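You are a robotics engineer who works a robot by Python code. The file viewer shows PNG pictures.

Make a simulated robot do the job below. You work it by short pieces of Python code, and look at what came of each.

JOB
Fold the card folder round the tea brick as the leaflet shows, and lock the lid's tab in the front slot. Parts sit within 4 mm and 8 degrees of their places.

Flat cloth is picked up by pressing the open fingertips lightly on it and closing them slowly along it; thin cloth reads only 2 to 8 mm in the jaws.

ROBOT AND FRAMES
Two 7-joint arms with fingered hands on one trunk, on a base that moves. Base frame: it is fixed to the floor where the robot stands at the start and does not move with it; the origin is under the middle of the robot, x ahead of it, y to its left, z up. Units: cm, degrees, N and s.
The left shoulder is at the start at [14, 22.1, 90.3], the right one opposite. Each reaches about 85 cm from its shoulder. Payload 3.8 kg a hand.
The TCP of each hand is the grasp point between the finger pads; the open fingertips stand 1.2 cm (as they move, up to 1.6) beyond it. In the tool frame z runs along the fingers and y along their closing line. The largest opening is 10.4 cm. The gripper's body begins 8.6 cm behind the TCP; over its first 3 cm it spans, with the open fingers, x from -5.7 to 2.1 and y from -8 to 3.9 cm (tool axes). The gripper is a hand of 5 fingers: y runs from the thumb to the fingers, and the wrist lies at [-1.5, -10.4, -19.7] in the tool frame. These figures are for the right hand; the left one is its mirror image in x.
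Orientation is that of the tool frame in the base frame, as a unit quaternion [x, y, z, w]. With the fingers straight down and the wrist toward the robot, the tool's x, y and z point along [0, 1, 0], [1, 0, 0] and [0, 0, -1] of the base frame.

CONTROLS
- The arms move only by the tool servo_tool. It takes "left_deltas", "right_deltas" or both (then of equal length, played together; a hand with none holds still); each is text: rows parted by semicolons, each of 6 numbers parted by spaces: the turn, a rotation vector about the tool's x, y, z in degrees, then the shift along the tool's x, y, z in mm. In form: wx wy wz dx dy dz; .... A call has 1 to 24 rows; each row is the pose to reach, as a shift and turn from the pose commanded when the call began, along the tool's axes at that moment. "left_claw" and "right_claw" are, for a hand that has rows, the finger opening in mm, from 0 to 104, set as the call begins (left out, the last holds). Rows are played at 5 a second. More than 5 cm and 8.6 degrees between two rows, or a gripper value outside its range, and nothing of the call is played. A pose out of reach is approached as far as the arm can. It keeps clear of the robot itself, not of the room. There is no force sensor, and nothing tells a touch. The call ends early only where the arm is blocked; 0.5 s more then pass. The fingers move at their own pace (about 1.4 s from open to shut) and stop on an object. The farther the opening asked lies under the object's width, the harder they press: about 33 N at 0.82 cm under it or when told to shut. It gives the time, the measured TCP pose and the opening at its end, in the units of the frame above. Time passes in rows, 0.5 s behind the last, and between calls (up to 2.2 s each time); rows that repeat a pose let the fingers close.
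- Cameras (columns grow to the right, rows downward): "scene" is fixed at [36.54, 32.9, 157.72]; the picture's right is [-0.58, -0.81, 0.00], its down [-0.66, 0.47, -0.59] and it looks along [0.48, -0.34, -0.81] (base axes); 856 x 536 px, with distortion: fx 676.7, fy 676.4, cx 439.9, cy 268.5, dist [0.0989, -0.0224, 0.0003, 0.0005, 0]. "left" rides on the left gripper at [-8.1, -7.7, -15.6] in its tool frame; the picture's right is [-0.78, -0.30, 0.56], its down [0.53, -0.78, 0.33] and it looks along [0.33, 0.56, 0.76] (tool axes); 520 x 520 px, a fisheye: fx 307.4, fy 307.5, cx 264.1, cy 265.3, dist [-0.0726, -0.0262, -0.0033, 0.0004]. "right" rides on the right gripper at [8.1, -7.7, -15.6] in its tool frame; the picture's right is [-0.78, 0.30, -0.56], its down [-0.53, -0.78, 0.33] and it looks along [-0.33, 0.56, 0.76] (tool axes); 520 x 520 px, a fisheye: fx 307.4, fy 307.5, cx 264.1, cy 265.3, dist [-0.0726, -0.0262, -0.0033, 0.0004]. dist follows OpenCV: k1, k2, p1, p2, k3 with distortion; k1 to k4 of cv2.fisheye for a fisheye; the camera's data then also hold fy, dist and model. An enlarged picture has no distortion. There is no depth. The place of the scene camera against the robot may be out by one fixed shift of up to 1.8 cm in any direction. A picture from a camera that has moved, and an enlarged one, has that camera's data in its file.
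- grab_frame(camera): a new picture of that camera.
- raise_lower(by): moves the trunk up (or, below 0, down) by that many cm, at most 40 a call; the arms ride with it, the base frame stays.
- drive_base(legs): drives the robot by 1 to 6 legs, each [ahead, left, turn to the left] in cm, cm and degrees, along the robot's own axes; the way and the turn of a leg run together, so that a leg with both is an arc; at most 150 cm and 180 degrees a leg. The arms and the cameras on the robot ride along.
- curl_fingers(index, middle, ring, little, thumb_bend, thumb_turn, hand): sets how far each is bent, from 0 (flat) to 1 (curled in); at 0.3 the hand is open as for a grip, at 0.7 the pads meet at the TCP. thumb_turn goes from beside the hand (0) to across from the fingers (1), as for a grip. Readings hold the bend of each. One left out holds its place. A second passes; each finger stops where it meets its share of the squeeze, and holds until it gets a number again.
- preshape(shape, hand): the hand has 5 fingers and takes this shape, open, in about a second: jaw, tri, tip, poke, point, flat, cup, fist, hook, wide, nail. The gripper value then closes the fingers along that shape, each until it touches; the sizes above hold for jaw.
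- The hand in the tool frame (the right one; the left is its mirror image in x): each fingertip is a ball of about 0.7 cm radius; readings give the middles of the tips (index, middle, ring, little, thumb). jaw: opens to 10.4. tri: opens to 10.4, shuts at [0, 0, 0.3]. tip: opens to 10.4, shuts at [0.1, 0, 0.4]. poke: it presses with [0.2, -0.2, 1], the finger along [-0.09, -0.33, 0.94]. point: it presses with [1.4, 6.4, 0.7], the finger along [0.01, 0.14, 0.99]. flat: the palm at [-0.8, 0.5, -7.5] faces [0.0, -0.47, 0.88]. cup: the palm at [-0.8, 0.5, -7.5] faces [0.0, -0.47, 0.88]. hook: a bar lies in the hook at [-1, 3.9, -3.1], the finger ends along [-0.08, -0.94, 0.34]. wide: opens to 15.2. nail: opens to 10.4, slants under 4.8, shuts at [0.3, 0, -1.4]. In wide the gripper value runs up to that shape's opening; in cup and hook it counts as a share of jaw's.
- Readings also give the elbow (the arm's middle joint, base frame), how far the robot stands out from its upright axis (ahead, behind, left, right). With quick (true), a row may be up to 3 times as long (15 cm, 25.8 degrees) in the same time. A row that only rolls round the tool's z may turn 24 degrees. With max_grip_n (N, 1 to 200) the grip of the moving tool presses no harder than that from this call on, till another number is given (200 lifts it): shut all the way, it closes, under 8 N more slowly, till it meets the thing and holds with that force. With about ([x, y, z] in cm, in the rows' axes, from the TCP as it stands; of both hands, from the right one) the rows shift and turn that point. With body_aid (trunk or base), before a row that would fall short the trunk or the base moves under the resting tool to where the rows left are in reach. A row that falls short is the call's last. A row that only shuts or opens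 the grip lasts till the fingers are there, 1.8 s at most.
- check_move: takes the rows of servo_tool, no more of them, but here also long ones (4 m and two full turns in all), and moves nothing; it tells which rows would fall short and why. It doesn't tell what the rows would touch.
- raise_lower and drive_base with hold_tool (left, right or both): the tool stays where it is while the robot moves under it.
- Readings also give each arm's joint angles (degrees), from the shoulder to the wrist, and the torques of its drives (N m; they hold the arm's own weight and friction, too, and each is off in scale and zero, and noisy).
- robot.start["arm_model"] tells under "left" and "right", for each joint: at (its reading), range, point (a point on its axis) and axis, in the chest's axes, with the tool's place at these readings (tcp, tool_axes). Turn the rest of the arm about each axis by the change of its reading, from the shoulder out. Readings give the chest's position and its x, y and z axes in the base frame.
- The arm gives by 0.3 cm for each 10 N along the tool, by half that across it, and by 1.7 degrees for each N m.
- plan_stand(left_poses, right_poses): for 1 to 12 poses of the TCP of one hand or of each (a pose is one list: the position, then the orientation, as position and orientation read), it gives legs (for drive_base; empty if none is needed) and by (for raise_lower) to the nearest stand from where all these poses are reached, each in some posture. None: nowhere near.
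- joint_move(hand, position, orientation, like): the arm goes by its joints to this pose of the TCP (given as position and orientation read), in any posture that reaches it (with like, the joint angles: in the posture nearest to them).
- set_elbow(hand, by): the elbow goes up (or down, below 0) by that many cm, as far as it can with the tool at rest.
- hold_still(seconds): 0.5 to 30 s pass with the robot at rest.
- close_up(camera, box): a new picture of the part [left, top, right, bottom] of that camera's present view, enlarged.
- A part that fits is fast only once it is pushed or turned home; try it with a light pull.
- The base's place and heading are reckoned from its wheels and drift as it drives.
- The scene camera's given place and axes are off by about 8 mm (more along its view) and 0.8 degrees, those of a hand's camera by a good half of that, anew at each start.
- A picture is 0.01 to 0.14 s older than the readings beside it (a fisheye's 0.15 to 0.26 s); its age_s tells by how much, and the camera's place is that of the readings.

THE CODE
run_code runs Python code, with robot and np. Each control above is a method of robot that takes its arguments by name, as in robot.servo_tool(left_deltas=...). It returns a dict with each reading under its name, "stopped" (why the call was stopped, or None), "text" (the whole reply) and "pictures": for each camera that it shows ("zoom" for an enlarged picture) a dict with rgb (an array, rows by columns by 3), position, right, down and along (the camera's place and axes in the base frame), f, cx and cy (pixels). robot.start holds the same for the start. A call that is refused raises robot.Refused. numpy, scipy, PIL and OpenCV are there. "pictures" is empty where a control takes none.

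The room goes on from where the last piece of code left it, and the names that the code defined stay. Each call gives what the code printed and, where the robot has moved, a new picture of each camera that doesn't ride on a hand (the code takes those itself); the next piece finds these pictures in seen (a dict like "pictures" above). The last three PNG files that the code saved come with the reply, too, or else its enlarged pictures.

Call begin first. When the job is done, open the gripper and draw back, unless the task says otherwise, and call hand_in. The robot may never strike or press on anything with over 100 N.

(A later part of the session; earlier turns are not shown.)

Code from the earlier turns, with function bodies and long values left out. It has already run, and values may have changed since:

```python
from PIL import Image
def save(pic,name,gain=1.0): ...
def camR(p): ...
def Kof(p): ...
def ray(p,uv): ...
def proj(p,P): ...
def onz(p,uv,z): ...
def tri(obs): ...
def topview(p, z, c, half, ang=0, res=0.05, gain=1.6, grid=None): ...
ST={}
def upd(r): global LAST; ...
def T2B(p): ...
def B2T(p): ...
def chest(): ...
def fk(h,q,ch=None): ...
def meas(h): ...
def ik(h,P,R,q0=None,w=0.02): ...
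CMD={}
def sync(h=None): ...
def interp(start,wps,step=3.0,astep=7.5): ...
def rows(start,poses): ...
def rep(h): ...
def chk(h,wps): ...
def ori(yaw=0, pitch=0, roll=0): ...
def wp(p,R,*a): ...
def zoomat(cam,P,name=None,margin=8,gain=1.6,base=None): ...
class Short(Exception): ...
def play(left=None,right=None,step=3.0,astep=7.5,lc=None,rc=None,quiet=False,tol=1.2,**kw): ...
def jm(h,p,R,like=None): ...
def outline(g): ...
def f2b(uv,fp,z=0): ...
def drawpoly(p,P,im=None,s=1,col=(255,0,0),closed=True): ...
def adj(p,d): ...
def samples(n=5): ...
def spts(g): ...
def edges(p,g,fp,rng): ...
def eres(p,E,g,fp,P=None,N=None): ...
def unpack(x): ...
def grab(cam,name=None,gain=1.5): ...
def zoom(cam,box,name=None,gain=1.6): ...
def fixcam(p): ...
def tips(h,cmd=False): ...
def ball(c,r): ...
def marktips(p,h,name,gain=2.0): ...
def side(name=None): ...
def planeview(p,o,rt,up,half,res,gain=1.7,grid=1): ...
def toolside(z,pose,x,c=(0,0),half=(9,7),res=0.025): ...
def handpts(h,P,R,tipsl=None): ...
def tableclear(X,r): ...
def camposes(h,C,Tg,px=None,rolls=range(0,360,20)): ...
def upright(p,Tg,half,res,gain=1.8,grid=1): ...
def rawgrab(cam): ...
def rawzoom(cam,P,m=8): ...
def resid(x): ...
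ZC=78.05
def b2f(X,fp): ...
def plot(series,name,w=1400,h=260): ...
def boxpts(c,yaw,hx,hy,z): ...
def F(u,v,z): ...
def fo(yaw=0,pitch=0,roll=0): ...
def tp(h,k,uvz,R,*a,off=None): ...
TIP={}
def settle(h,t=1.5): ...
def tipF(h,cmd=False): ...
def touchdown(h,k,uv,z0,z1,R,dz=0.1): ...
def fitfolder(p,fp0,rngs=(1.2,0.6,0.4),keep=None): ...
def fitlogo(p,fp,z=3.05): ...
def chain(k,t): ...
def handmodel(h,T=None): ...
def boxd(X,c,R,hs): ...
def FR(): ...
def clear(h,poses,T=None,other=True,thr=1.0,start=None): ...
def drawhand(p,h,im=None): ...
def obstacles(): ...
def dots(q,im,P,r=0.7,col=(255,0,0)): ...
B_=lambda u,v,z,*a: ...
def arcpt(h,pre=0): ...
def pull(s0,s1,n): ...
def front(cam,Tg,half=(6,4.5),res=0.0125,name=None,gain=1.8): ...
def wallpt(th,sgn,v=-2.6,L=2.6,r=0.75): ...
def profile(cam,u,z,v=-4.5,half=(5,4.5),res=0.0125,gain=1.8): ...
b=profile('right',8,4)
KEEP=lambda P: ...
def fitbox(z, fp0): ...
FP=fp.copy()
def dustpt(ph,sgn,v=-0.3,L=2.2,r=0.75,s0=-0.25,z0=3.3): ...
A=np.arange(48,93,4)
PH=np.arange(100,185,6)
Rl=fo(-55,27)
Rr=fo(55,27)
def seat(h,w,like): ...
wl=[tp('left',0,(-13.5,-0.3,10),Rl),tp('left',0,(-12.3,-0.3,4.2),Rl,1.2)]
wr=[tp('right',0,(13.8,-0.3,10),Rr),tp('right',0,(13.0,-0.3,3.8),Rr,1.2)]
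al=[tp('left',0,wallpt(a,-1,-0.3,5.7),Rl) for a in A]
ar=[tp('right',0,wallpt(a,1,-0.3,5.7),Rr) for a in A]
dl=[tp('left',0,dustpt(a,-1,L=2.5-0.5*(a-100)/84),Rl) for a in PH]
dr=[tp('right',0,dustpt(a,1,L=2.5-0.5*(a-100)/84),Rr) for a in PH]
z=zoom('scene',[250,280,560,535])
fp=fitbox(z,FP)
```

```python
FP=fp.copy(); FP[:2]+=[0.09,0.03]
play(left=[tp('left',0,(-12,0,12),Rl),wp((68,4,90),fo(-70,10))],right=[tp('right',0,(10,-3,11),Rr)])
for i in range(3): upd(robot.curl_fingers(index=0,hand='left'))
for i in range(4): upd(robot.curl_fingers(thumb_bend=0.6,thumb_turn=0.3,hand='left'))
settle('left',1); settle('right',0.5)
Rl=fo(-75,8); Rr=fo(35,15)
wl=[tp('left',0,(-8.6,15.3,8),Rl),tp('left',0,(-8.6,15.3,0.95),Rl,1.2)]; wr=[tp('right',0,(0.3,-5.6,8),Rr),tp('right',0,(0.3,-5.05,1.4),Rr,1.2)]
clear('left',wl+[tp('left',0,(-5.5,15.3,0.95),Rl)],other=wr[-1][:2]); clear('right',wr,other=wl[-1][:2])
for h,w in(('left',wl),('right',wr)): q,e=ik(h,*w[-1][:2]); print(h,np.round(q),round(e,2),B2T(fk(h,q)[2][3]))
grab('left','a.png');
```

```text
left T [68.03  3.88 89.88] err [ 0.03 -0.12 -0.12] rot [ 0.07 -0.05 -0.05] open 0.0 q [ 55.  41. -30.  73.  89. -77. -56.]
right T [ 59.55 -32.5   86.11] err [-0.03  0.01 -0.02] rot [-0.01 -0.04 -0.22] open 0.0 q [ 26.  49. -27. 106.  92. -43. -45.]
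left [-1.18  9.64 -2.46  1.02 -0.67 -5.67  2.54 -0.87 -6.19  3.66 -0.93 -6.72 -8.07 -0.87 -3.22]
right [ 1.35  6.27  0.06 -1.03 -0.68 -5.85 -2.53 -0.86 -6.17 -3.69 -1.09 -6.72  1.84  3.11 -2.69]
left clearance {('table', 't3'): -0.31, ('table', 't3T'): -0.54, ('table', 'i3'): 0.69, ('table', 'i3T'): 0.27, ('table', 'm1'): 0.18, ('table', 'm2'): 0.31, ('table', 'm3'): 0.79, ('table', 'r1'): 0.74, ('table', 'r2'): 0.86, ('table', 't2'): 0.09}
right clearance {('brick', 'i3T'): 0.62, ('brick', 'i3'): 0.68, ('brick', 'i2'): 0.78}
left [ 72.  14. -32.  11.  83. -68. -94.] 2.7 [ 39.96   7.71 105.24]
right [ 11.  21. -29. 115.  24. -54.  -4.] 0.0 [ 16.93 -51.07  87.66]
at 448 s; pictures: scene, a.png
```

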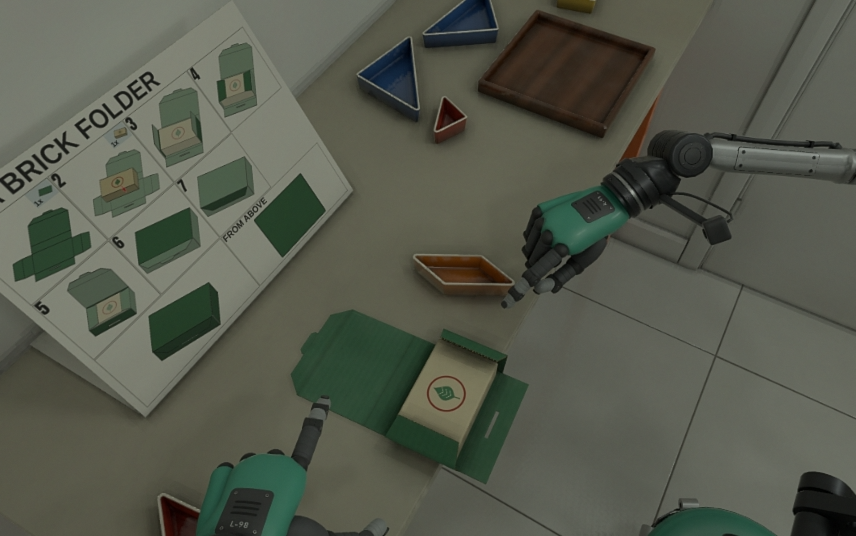

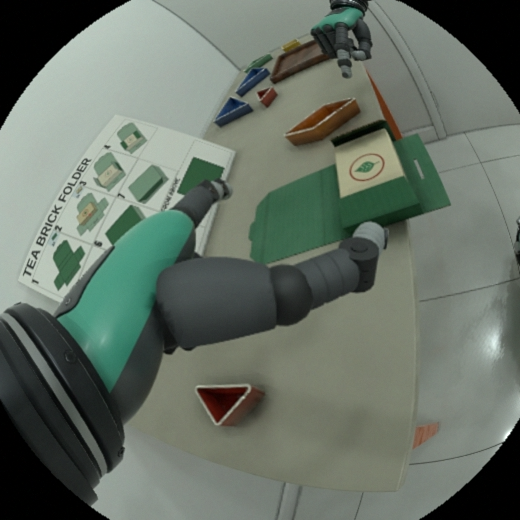

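```python
ANG=dict(wall=72,dust=61,front=0,back=0,lid=0,flap=0,tab=0)
def panels(A=None):
    A=A or ANG; out={}; Rf=FR(); z=np.array([0,0,1.]); U,V=Rf[:,0],Rf[:,1]
    def add(name,p0,d,L,ax,c,hw):
        n=np.cross(d,ax); out[name]=(p0+d*L/2+ax*c,np.c_[d,ax,n],np.array([L/2,hw,0.08])); return p0+d*L
    for s,nm in((-1,'L'),(1,'R')):
        a=np.radians(A['wall']); p=add('wall'+nm,F(s*6.78,0,0.1),s*U*np.cos(a)+z*np.sin(a),3.25,V,-0.16,4.36); a+=np.radians(A['dust']); add('dust'+nm,p,s*U*np.cos(a)+z*np.sin(a),2.98,V,-0.16,4.2)
    a=np.radians(A['front']); add('front',F(0,-4.73,0.1),-V*np.cos(a)+z*np.sin(a),3.3,U,0,6.79)
    p=F(0,4.37,0.1); a=0
    for nm,L,hw in(('back',3.52,6.79),('lid',9.28,6.79),('flap',2.21,5.8),('tab',0.8,1.72)):
        a+=np.radians(A[nm]); p=add(nm,p,V*np.cos(a)+z*np.sin(a),L,U,0,hw)
    return out
_ob2=obstacles
def obstacles():
    o=_ob2(); o.update(panels()); return o
for i in range(4): upd(robot.curl_fingers(thumb_bend=0.3,thumb_turn=0.05,hand='left'))
settle('left',1)
for yaw in(-45,-55,-62):
    Rl=fo(yaw,0); w=tp('left',0,(-5.5,15.3,0.95),Rl); q,e=ik('left',*w[:2]); print(yaw,np.round(q),round(e,2),B2T(fk('left',q)[2][3]))
    clear('left',[tp('left',0,(-8.6,15.3,8),Rl),tp('left',0,(-8.6,15.3,0.95),Rl),w],other=wr[-1][:2])
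```

```text
left [ -1.18   9.64  -2.46   1.02  -0.67  -5.67   2.54  -0.87  -6.19   3.66  -0.93  -6.72 -10.68  -3.11  -7.29]
-45 [ 52.  27. -40.  65.  60. -57. -26.] 0.0 [33.3  13.73 97.54]
left clearance {('table', 'i3'): 0.7, ('table', 'i3T'): 0.27, ('lid', 'i3'): 0.52, ('lid', 'i3T'): 0.09, ('dustL', 't3T'): 0.92}
-55 [ 58.  24. -42.  52.  70. -60. -45.] 0.0 [35.52 12.35 99.5 ]
left clearance {('table', 'i3'): 0.7, ('table', 'i3T'): 0.27, ('lid', 'i3'): 0.52, ('lid', 'i3T'): 0.09}
-62 [ 64.  20. -42.  38.  76. -63. -60.] 0.0 [ 37.59  10.18 101.49]
left clearance {('table', 'i3'): 0.7, ('table', 'i3T'): 0.27, ('lid', 'i3'): 0.52, ('lid', 'i3T'): 0.09}
at 453 s; pictures: scene
```

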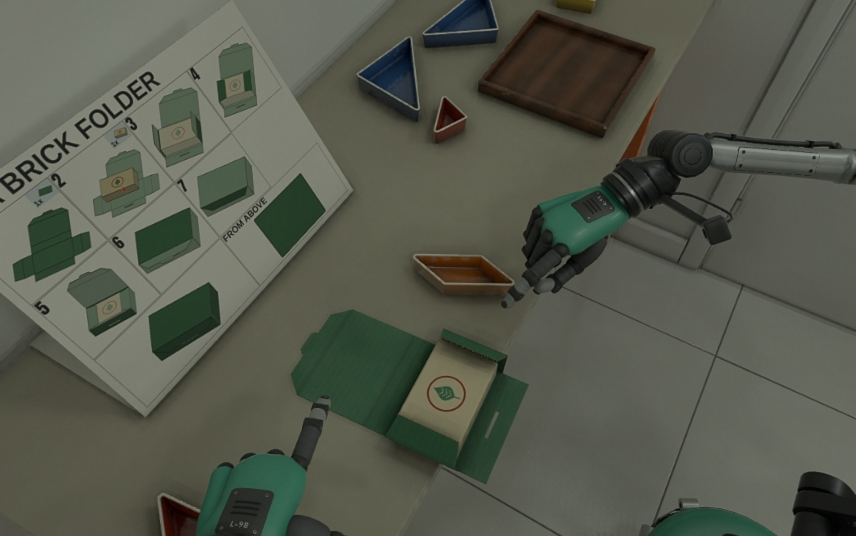

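```python
Rl=fo(-58,3); Rr=fo(35,15)
wl=[tp('left',0,(-8.6,15.3,8),Rl),tp('left',0,(-8.6,15.3,1.05),Rl,1.2)]; wr=[tp('right',0,(0.3,-5.8,8),Rr),tp('right',0,(0.3,-5.05,1.4),Rr,1.2)]
clear('left',wl,other=wr[-1][:2]); clear('right',wr,other=wl[-1][:2])
play(left=wl,right=wr)
def sideview(cam,u,v,z,half=(6,3),res=0.0125,gain=1.8,sgn=1):
    # plane u=const; picture right = +v*sgn
    pts_=[F(u,v+a*half[0],z+b*half[1]) for a in(-1,0,1) for b in(-1,1)]
    zz=zoomat(cam,np.array(pts_),margin=2); return planeview(zz,F(u,v,z),sgn*FR()[:,1],np.array([0,0,1.]),half,res,gain)
ims=[]
for zc in(1.0,0.85,0.7):
    play(right=[tp('right',0,(0.3,-5.05,zc),Rr,0.08)],quiet=True); upd(robot.hold_still(seconds=0.7))
    ims.append(sideview('scene',-6.79,10,1.5,half=(11,3),res=0.02,sgn=-1)); print(zc,tipF('right')[0])
Image.fromarray(np.vstack(ims)).save('a.png'); grab('left','b.png'); grab('right','c.png');
```

```text
left clearance {('table', 'i3'): 0.8, ('table', 'i3T'): 0.37, ('table', 'm1'): 0.9}
right clearance {('brick', 'i3T'): 0.62, ('brick', 'i3'): 0.68, ('brick', 'i2'): 0.78, ('front', 'i3'): 0.97, ('front', 'i3T'): 0.54}
left T [73.54  1.16 75.81] err [-0.02  0.   -0.18] rot [0.19 0.03 0.02] open 15.08 q [ 58.  25. -37.  47.  76. -61. -57.]
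right T [ 54.66 -22.37  77.55] err [ 0.01  0.03 -0.19] rot [0.17 0.2  0.05] open 0.0 q [ 21.  34. -42. 115.  24. -49.  12.]
1.0 [ 0.31 -5.05  0.99]
0.85 [ 0.34 -4.98  0.92]
0.7 [ 0.23 -4.97  0.69]
at 460 s; pictures: scene, a.png, b.png, c.png
```

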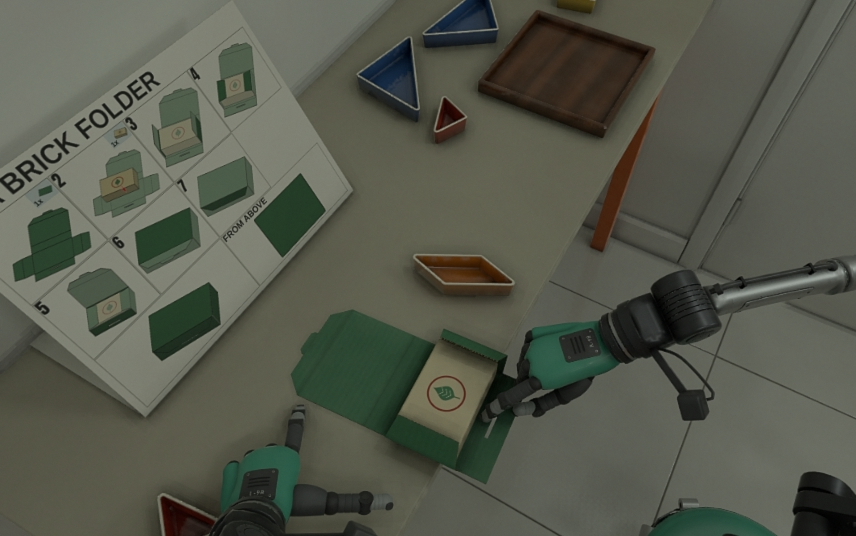

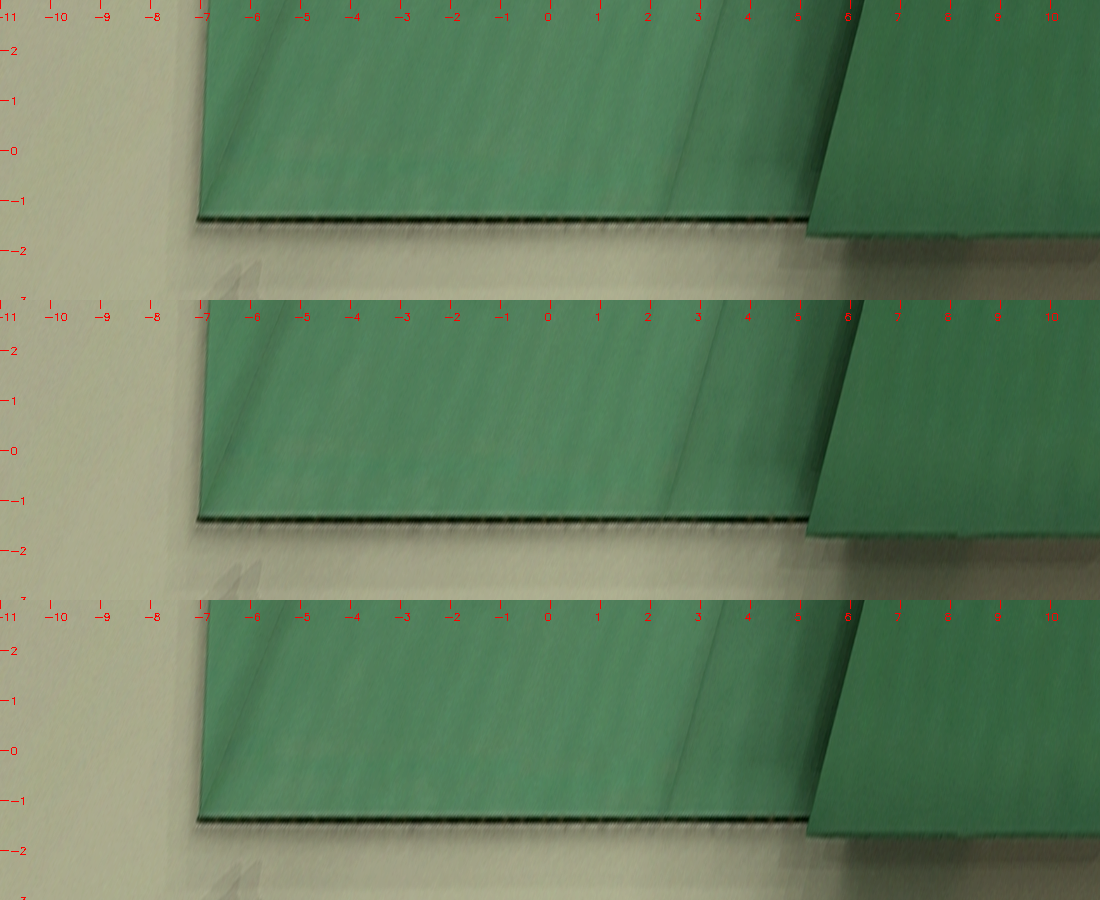

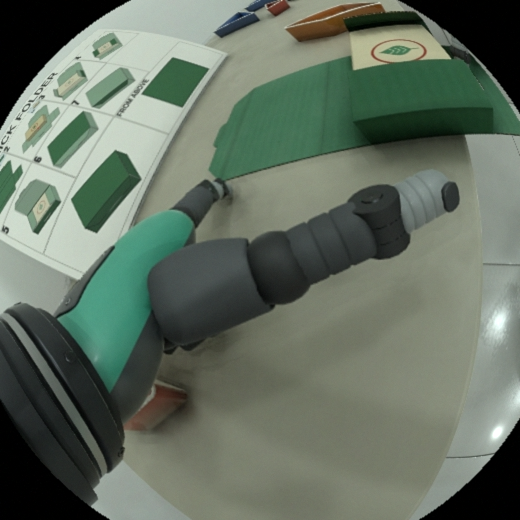

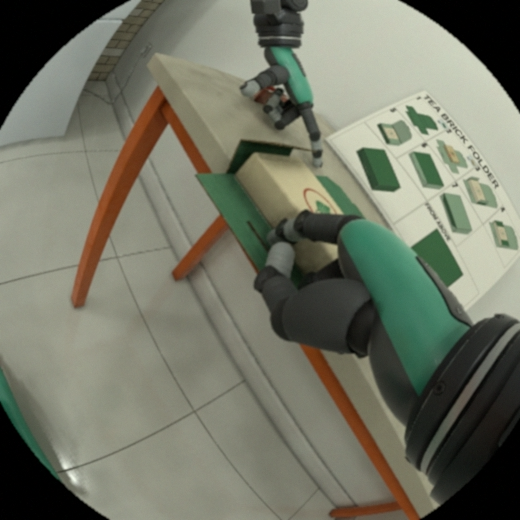

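```python
ims=[]
for zc in(0.6,0.5,0.4):
    play(right=[tp('right',0,(0.3,-5.05,zc),Rr,0.08)],quiet=True); upd(robot.hold_still(seconds=0.7))
    ims.append(sideview('left',-6.79,5,1.5,half=(15,3),res=0.022,sgn=-1)); print(zc,tipF('right')[0],ST['right_joint torques'])
Image.fromarray(np.vstack(ims)).save('a.png'); zoomat('right',ball(F(0,-5,1),4),'b.png');
```

```text
0.6 [ 0.34 -5.03  0.69] [6.85, 0.52, 4.63, 4.65, -0.17, 0.18, -0.08]
0.5 [ 0.22 -5.1   0.84] [6.04, 1.28, 4.71, 4.53, -0.16, 0.08, -0.1]
0.4 [ 0.22 -5.14  0.8 ] [6.07, 1.01, 4.52, 4.36, -0.14, -0.03, -0.12]
at 465 s; pictures: scene, a.png, b.png
```

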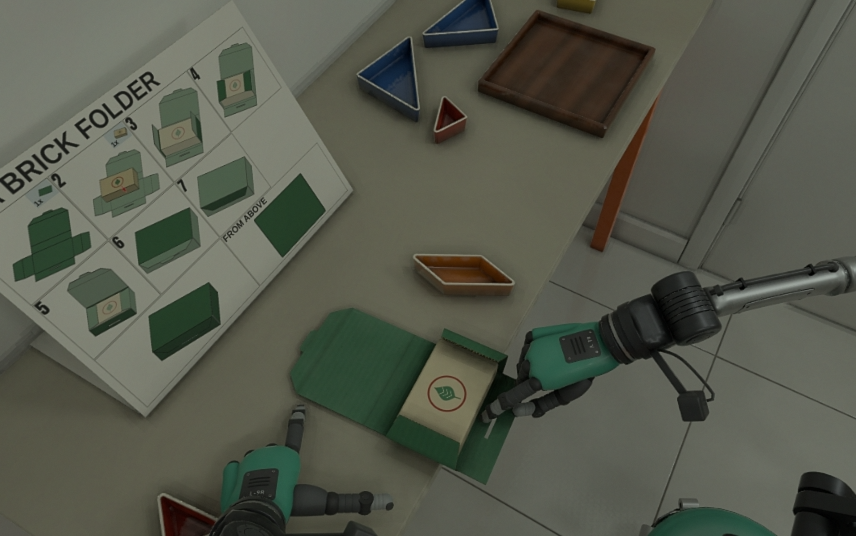

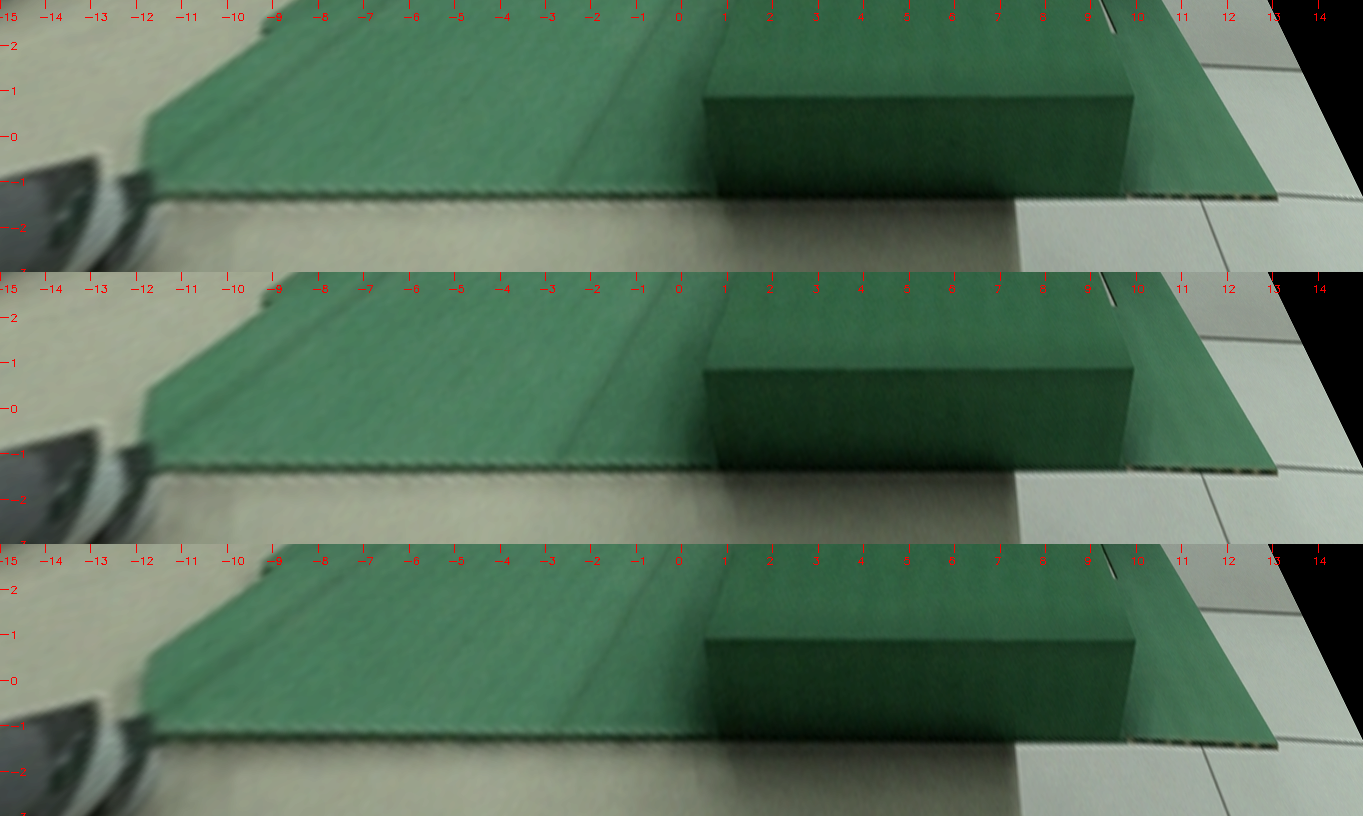

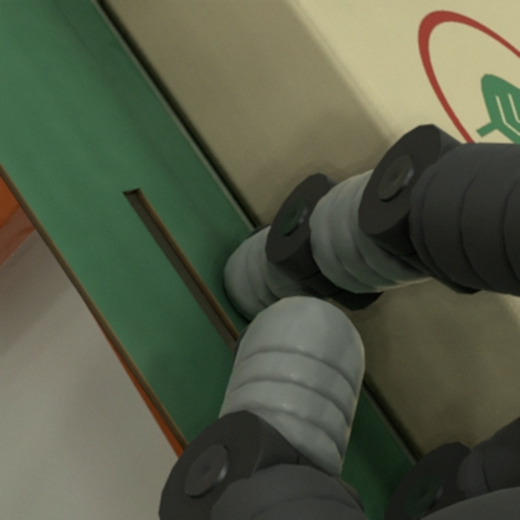

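```python
ims=[]
for zc in(0.28,0.16,0.06):
    play(right=[tp('right',0,(0.3,-5.08,zc),Rr,0.06)],quiet=True); upd(robot.hold_still(seconds=0.7))
    ims.append(sideview('left',-6.79,5,1.5,half=(15,3),res=0.022,sgn=-1)); print(zc,tipF('right')[0],ST['right_joint torques'])
Image.fromarray(np.vstack(ims)).save('a.png'); zoomat('right',ball(F(0,-5,1),4),'b.png');
```

```text
0.28 [ 0.25 -5.07  0.56] [6.36, 0.74, 4.49, 4.14, -0.19, -0.1, -0.12]
0.16 [ 0.44 -4.95  0.47] [6.47, 0.98, 4.48, 4.31, -0.21, -0.03, -0.1]
0.06 [ 0.23 -5.1   0.42] [6.25, 0.42, 4.4, 4.24, -0.18, 0.04, -0.11]
at 469 s; pictures: scene, a.png, b.png
```

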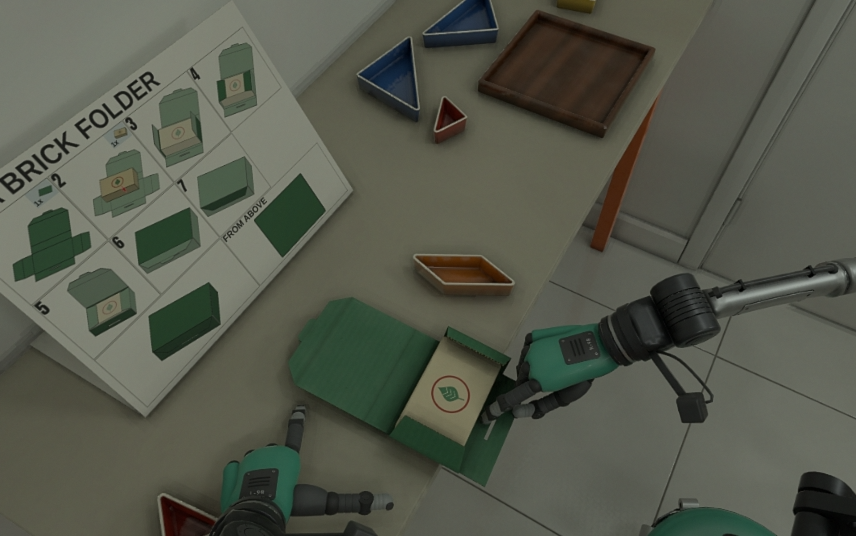

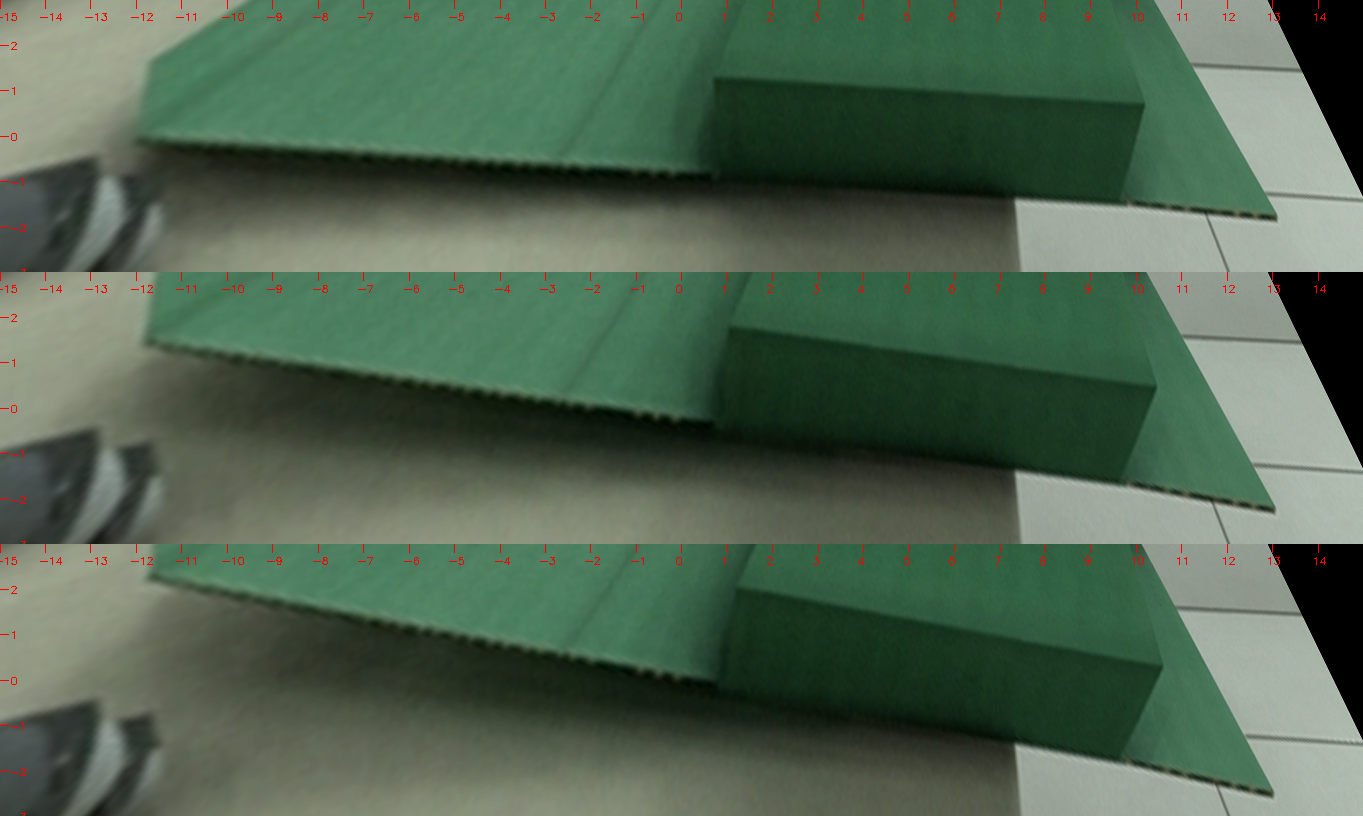

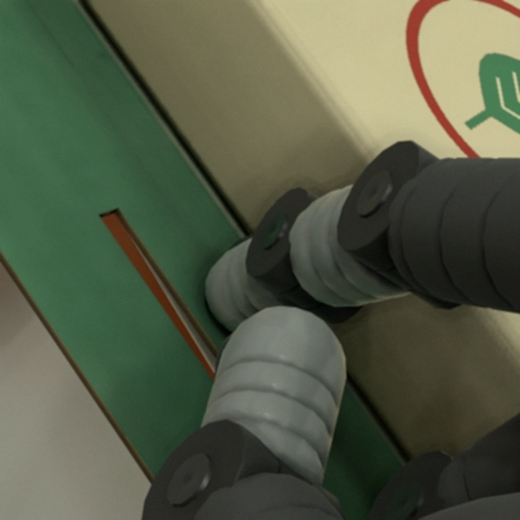

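```python
play(left=[tp('left',0,(-5.3,15.3,1.05),Rl,0.5)]); upd(robot.hold_still(seconds=0.3)); a=sideview('scene',-6.79,10,2,half=(11,3),res=0.02,sgn=-1)
play(right=[tp('right',0,(0.3,-5.08,1.0),Rr,0.07),tp('right',0,(0.3,-5.6,2.5),Rr,0.5)]); upd(robot.hold_still(seconds=0.5)); b=sideview('scene',-6.79,10,2,half=(11,3),res=0.02,sgn=-1)
Image.fromarray(np.vstack([a,b])).save('a.png'); Image.fromarray(sideview('left',-6.79,5,1.5,half=(15,3),res=0.022,sgn=-1)).save('b.png')
Rr2=fo(25,5); wr=[tp('right',0,(0.5,-5.8,6.5),Rr),tp('right',0,(0.8,0.5,6.5),Rr2),tp('right',0,(0.8,0.5,4.4),Rr2,1)]; clear('right',wr)
```

```text
left T [73.8  -2.12 75.99] err [0.01 0.01 0.  ] rot [0.19 0.03 0.02] open 15.08 q [ 58.  22. -38.  48.  73. -60. -53.]
Traceback (most recent call last):
  File "code68", line 2, in <module>
    play(left=[tp('left',0,(-5.3,15.3,1.05),Rl,0.5)]); upd(robot.hold_still(seconds=0.3)); a=sideview('scene',-6.79,10,2,half=(11,3),res=0.02,sgn=-1)
                                                           ~~~~~~~~~~~~~~~~^^^^^^^^^^^^^
Refused: 0.3 is not a number from 0.5 to 30
at 471 s; pictures: scene
```

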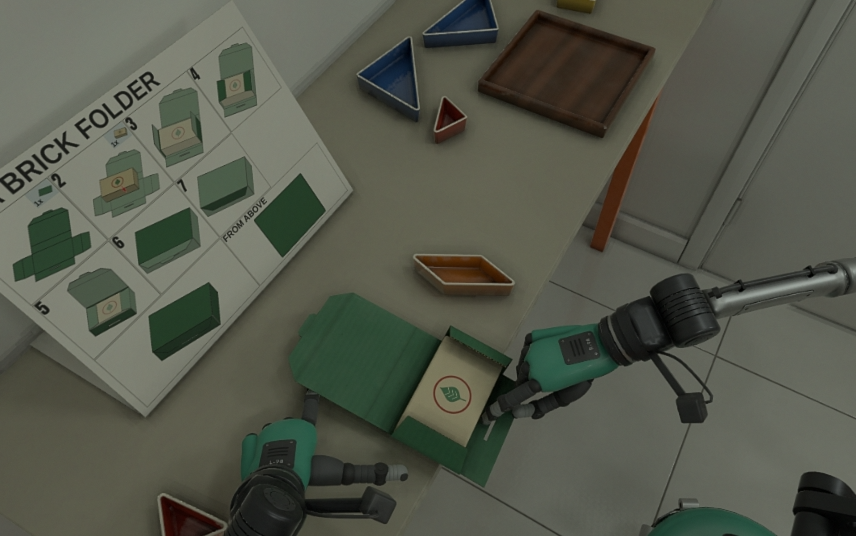

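```python
play(right=[tp('right',0,(0.3,-5.08,1.0),Rr,0.07),tp('right',0,(0.3,-5.6,2.5),Rr,0.5)]); upd(robot.hold_still(seconds=0.5)); b=sideview('scene',-6.79,10,2,half=(11,3),res=0.02,sgn=-1)
Image.fromarray(b).save('a.png'); Image.fromarray(sideview('left',-6.79,5,1.5,half=(15,3),res=0.022,sgn=-1)).save('b.png')
Rr2=fo(25,5); wr=[tp('right',0,(0.5,-5.8,6.5),Rr),tp('right',0,(0.8,0.5,6.5),Rr2),tp('right',0,(0.8,0.5,4.4),Rr2,1)]; clear('right',wr)
z=zoom('scene',[330,300,560,510]); c=fitlogo(z,FP); Image.fromarray(topview(z,ZC,F(0,-1,0),(11,9),FP[2],0.022,gain=1.8,grid=1)).save('c.png')
```

```text
right T [ 54.07 -22.56  78.75] err [-0.03 -0.12 -0.09] rot [-0.01  0.19  0.06] open 0.0 q [ 21.  34. -41. 118.  24. -50.  13.]
right clearance {('brick', 'i3T'): 0.7}
logo [0.38 0.19 2.19] 7087
at 476 s; pictures: scene, a.png, b.png, c.png
```

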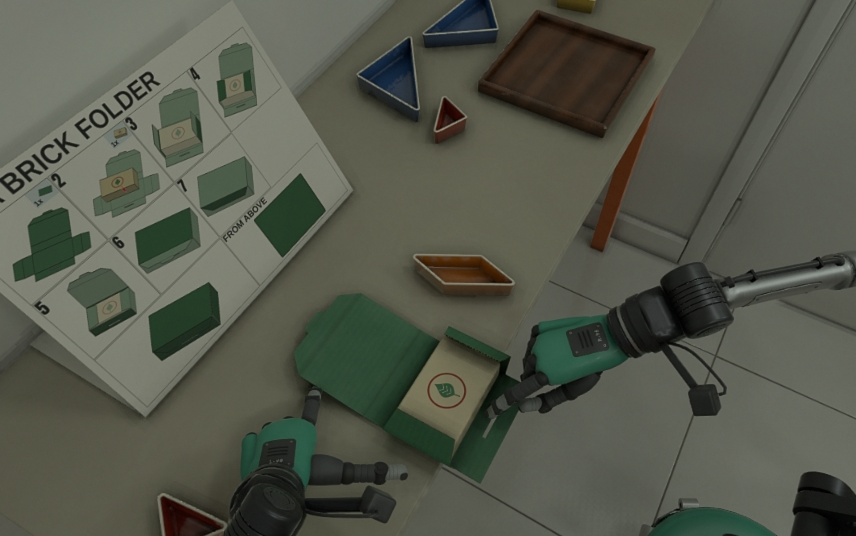

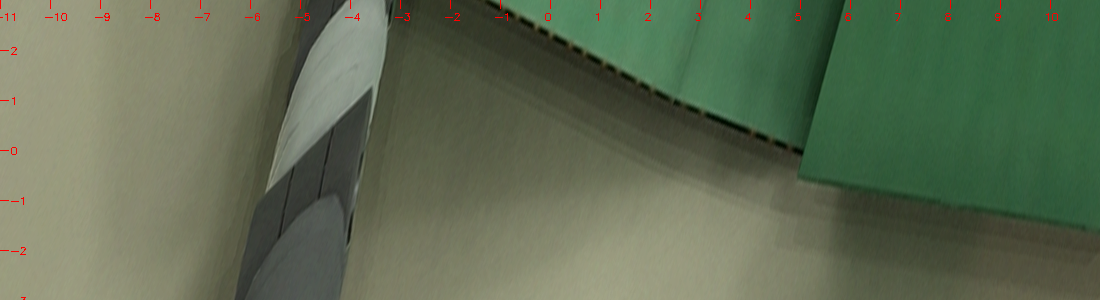

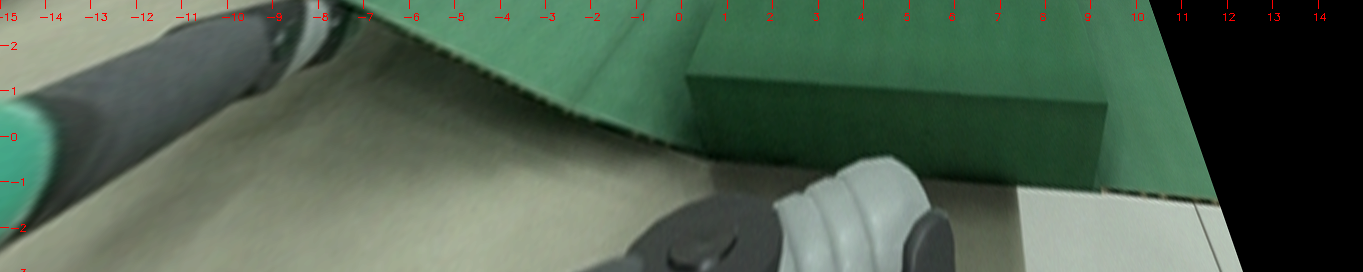

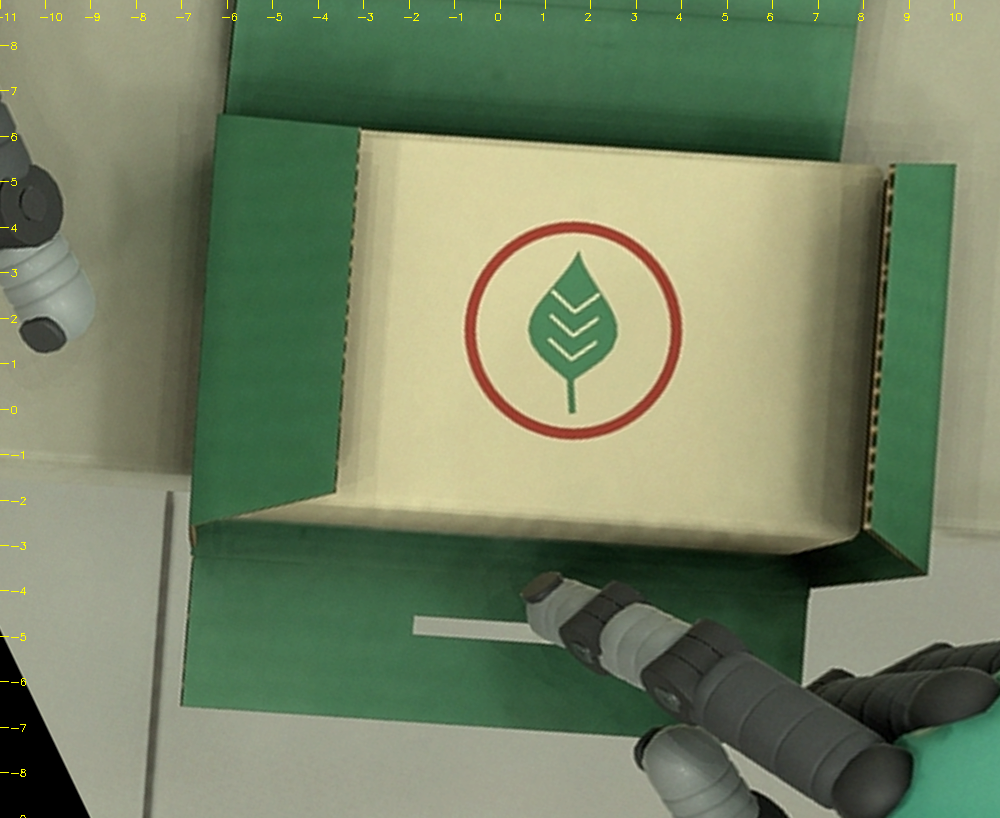

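```python
print(ST['left_fingertips'][0],tipF('left')[0])
zs=zoomat('scene',ball(F(-5.5,15,2),5),'a.png'); zl=zoomat('left',ball(F(-5.5,14,2),5),'b.png'); grab('right','c.png');
```

```text
[-1.13, 10.07, -3.01] [-5.02 15.57  1.57]
at 476 s; pictures: a.png, b.png, c.png
```

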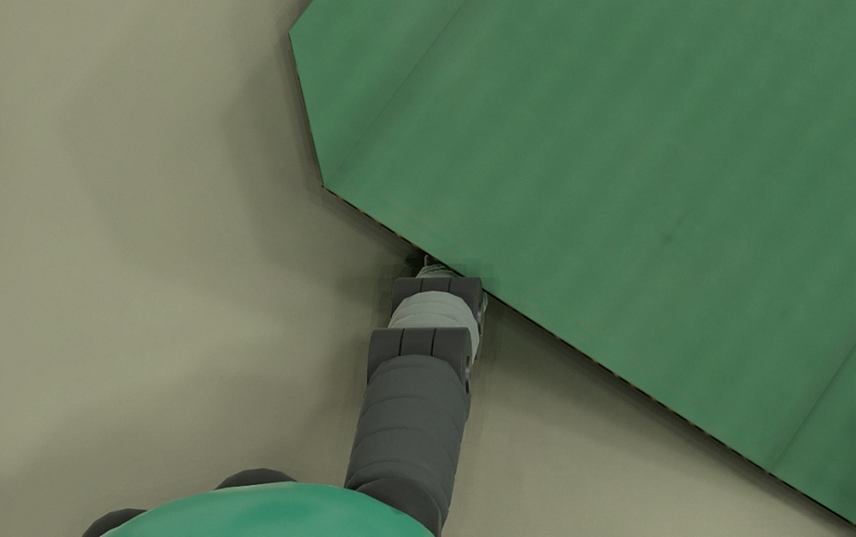

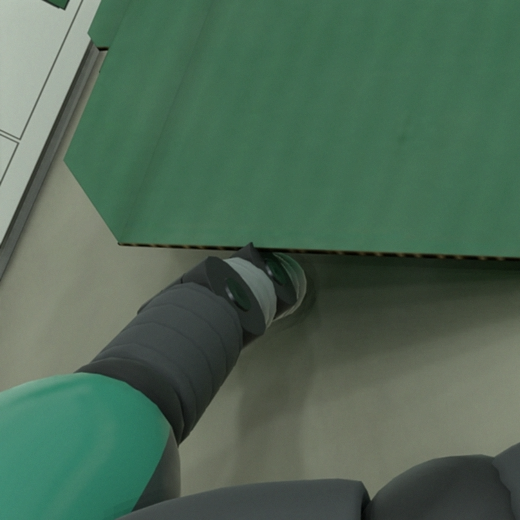

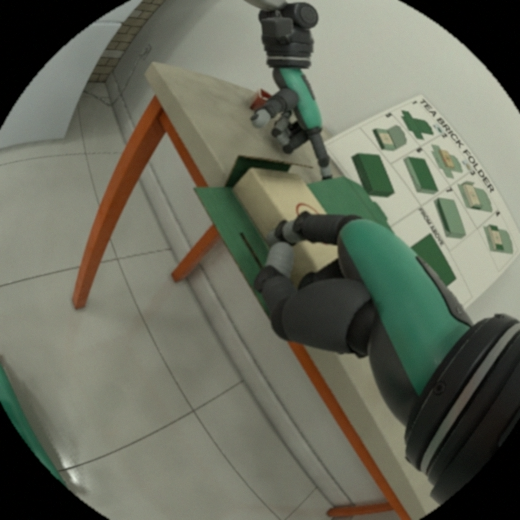

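```python
play(right=[tp('right',0,(0.5,-5.8,6.5),Rr),tp('right',0,(0.8,1.0,6.5),Rr2),tp('right',0,(0.8,1.0,4.5),Rr2,1),tp('right',0,(0.8,1.0,3.45),Rr2,0.12)]); upd(robot.hold_still(seconds=0.5))
print(tipF('right')[0],ST['right_joint torques'])
z=zoom('scene',[330,300,560,510]); Image.fromarray(topview(z,ZC,F(0,-1,0),(11,9),FP[2],0.022,gain=1.8,grid=1)).save('a.png')
Image.fromarray(sideview('left',-6.79,5,1.5,half=(15,3),res=0.022,sgn=-1)).save('b.png')
g=FP.copy(); g[:2]=F(0.2,0.2,0)[:2]; g[2]-=3; fp=fitfolder(grab('right'),g,keep=lambda P:P[:,1]<-4.8) if False else g
```

```text
right T [ 59.8  -21.83  80.97] err [ 0.02 -0.02  0.11] rot [ 0.28 -0.3   0.21] open 9.58 q [ 34.  23. -42. 106.  23. -68.  19.]
[0.82 1.04 3.69] [8.87, -1.33, 4.41, 4.46, -0.1, 0.03, -0.06]
at 480 s; pictures: scene, a.png, b.png
```

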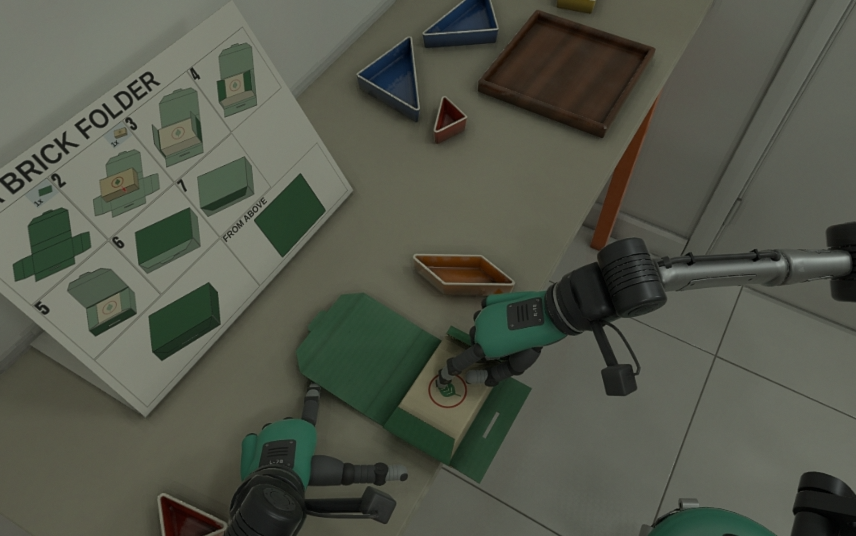

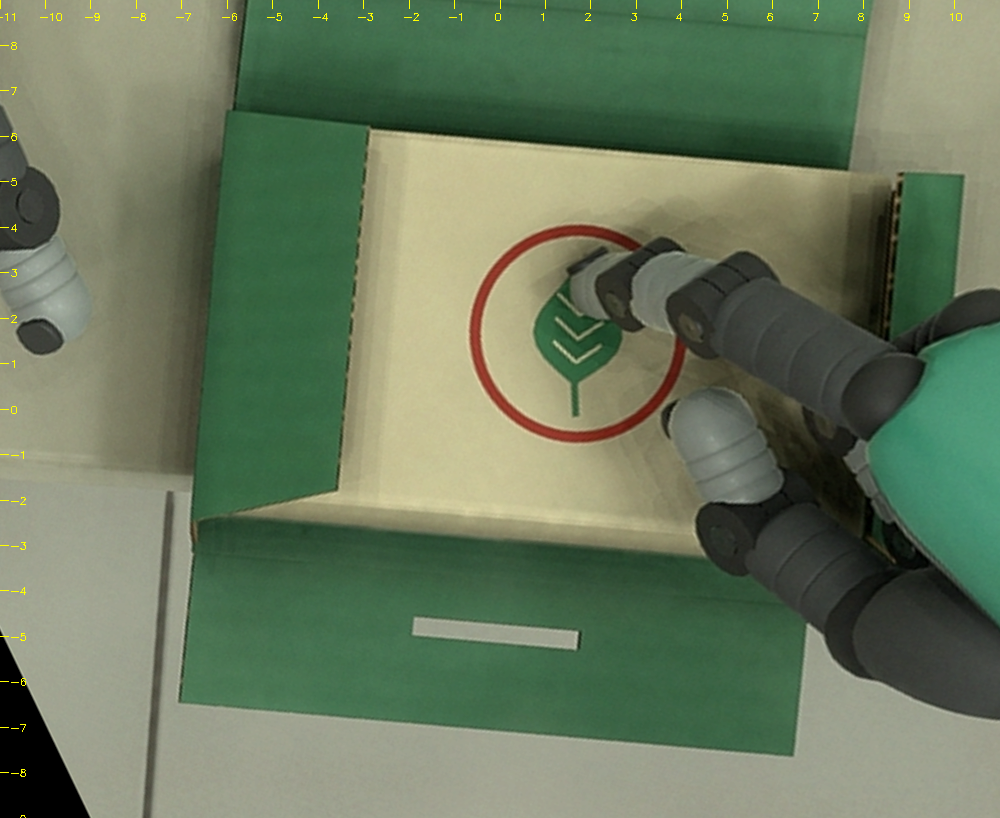

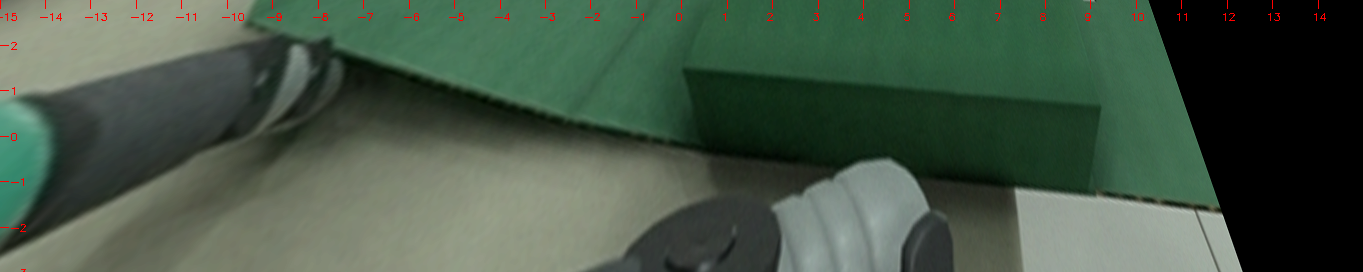

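```python
Ptip=CMD['left'][0]+CMD['left'][1]@TIP['left'][0]
g=FP.copy(); g[:2]=F(0.43,-0.03,0)[:2]+[0.09,0.03]; g[2]-=4.9; FP=g; print(b2f(Ptip,FP),B2T([FP[0],FP[1],0]),FP[2]-24.1)
t0=b2f(Ptip,FP)[0]
ANG.update(back=10,lid=2)
w=[tp('left',0,(t0[0]+0.9,t0[1]-0.1,1.7),fo(-56,10),0.3),tp('left',0,(-4.8,14.6,3.2),fo(-60,20),0.4),tp('left',0,(-4.5,14.0,4.8),fo(-66,30),0.5)]
clear('left',w)
play(left=w,astep=3); upd(robot.hold_still(seconds=0.5))
zoomat('scene',ball(F(-2,11,4),10),'a.png'); Image.fromarray(sideview('left',-6.79,7,4,half=(11,5),res=0.02,sgn=-1)).save('b.png')
```

```text
[[-7.03 14.69  1.05]] [ 63.63 -17.31   0.  ] -0.8573452488116047
left clearance {('table', 'i3'): 0.87, ('table', 'i3T'): 0.44, ('table', 'm1'): 0.68, ('lid', 'i2'): -0.04, ('lid', 'i3'): -0.7, ('lid', 'i3T'): -0.74, ('table', 'm2'): 0.44, ('table', 'm3'): 0.82, ('table', 'r2'): 0.85}
Traceback (most recent call last):
  File "code72", line 8, in <module>
    play(left=w,astep=3); upd(robot.hold_still(seconds=0.5))
    ~~~~^^^^^^^^^^^^^^^^
  File "code12", line 14, in play
    if 'every row is in reach' not in t: raise Short(t)
                                         ^^^^^^^^^^^^^^
Short: left hand would fall short: row 14, 15 (row 14: the arm is stretched; short by 0.5 cm and 3.0 degrees; the last pose is in reach with the trunk moved by -10.0 cm; with body_aid the robot looks for a place from which the rows are in reach)
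left fingertips at the last pose, as now bent (base frame): [[76.2, 19.8, 82.6], [69.9, 28.6, 80.3], [70.7, 30.0, 80.7], [71.2, 31.1, 81.0], [59.9, 22.0, 80.5]]
at 480 s; pictures: scene
```

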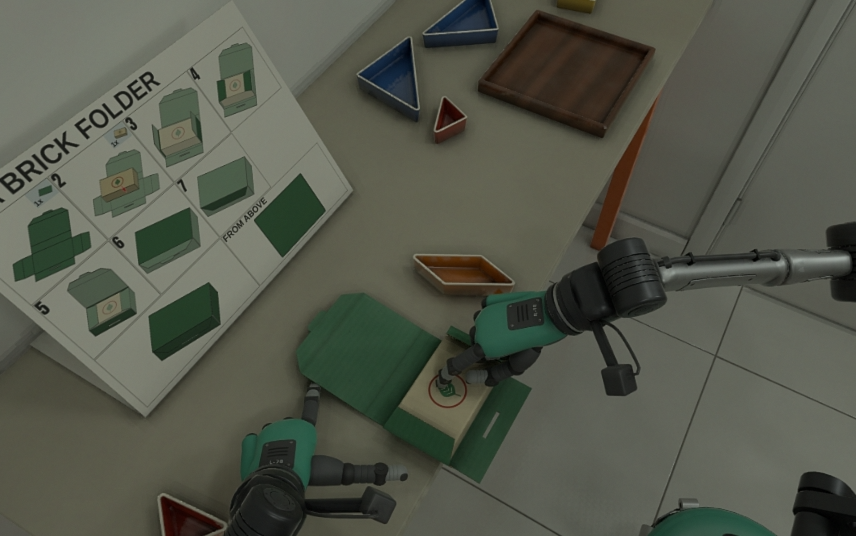

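```python
def lidpt(a,b,u,L=6.8,r=0.8):
    a,c=np.radians(a),np.radians(a+b); return (u,4.37+3.52*np.cos(a)+L*np.cos(c)+r*np.sin(c),0.1+3.52*np.sin(a)+L*np.sin(c)-r*np.cos(c))
w=[tp('left',0,(t0[0]+0.9,t0[1]-0.1,1.7),fo(-54,9),0.3),tp('left',0,lidpt(15,10,-4.8),fo(-55,18),0.4),tp('left',0,lidpt(24,16,-4.3),fo(-58,26),0.5)]
clear('left',w)
play(left=w,astep=3); upd(robot.hold_still(seconds=0.5))
zoomat('scene',ball(F(-2,11,4),10),'a.png'); Image.fromarray(sideview('left',-6.79,7,4,half=(11,5),res=0.02,sgn=-1)).save('b.png')
```

```text
left clearance {('table', 'i3'): 0.9, ('table', 'i3T'): 0.47, ('table', 'm1'): 0.8, ('lid', 'i2'): -0.03, ('lid', 'i3'): -0.71, ('lid', 'i3T'): -0.64, ('table', 'm2'): 0.8}
left T [74.02 -6.12 76.77] err [-0.06 -0.01  0.02] rot [-0.09  0.06  0.13] open 14.99 q [ 50.  20. -27.  46.  94. -55. -79.]
at 484 s; pictures: scene, a.png, b.png
```

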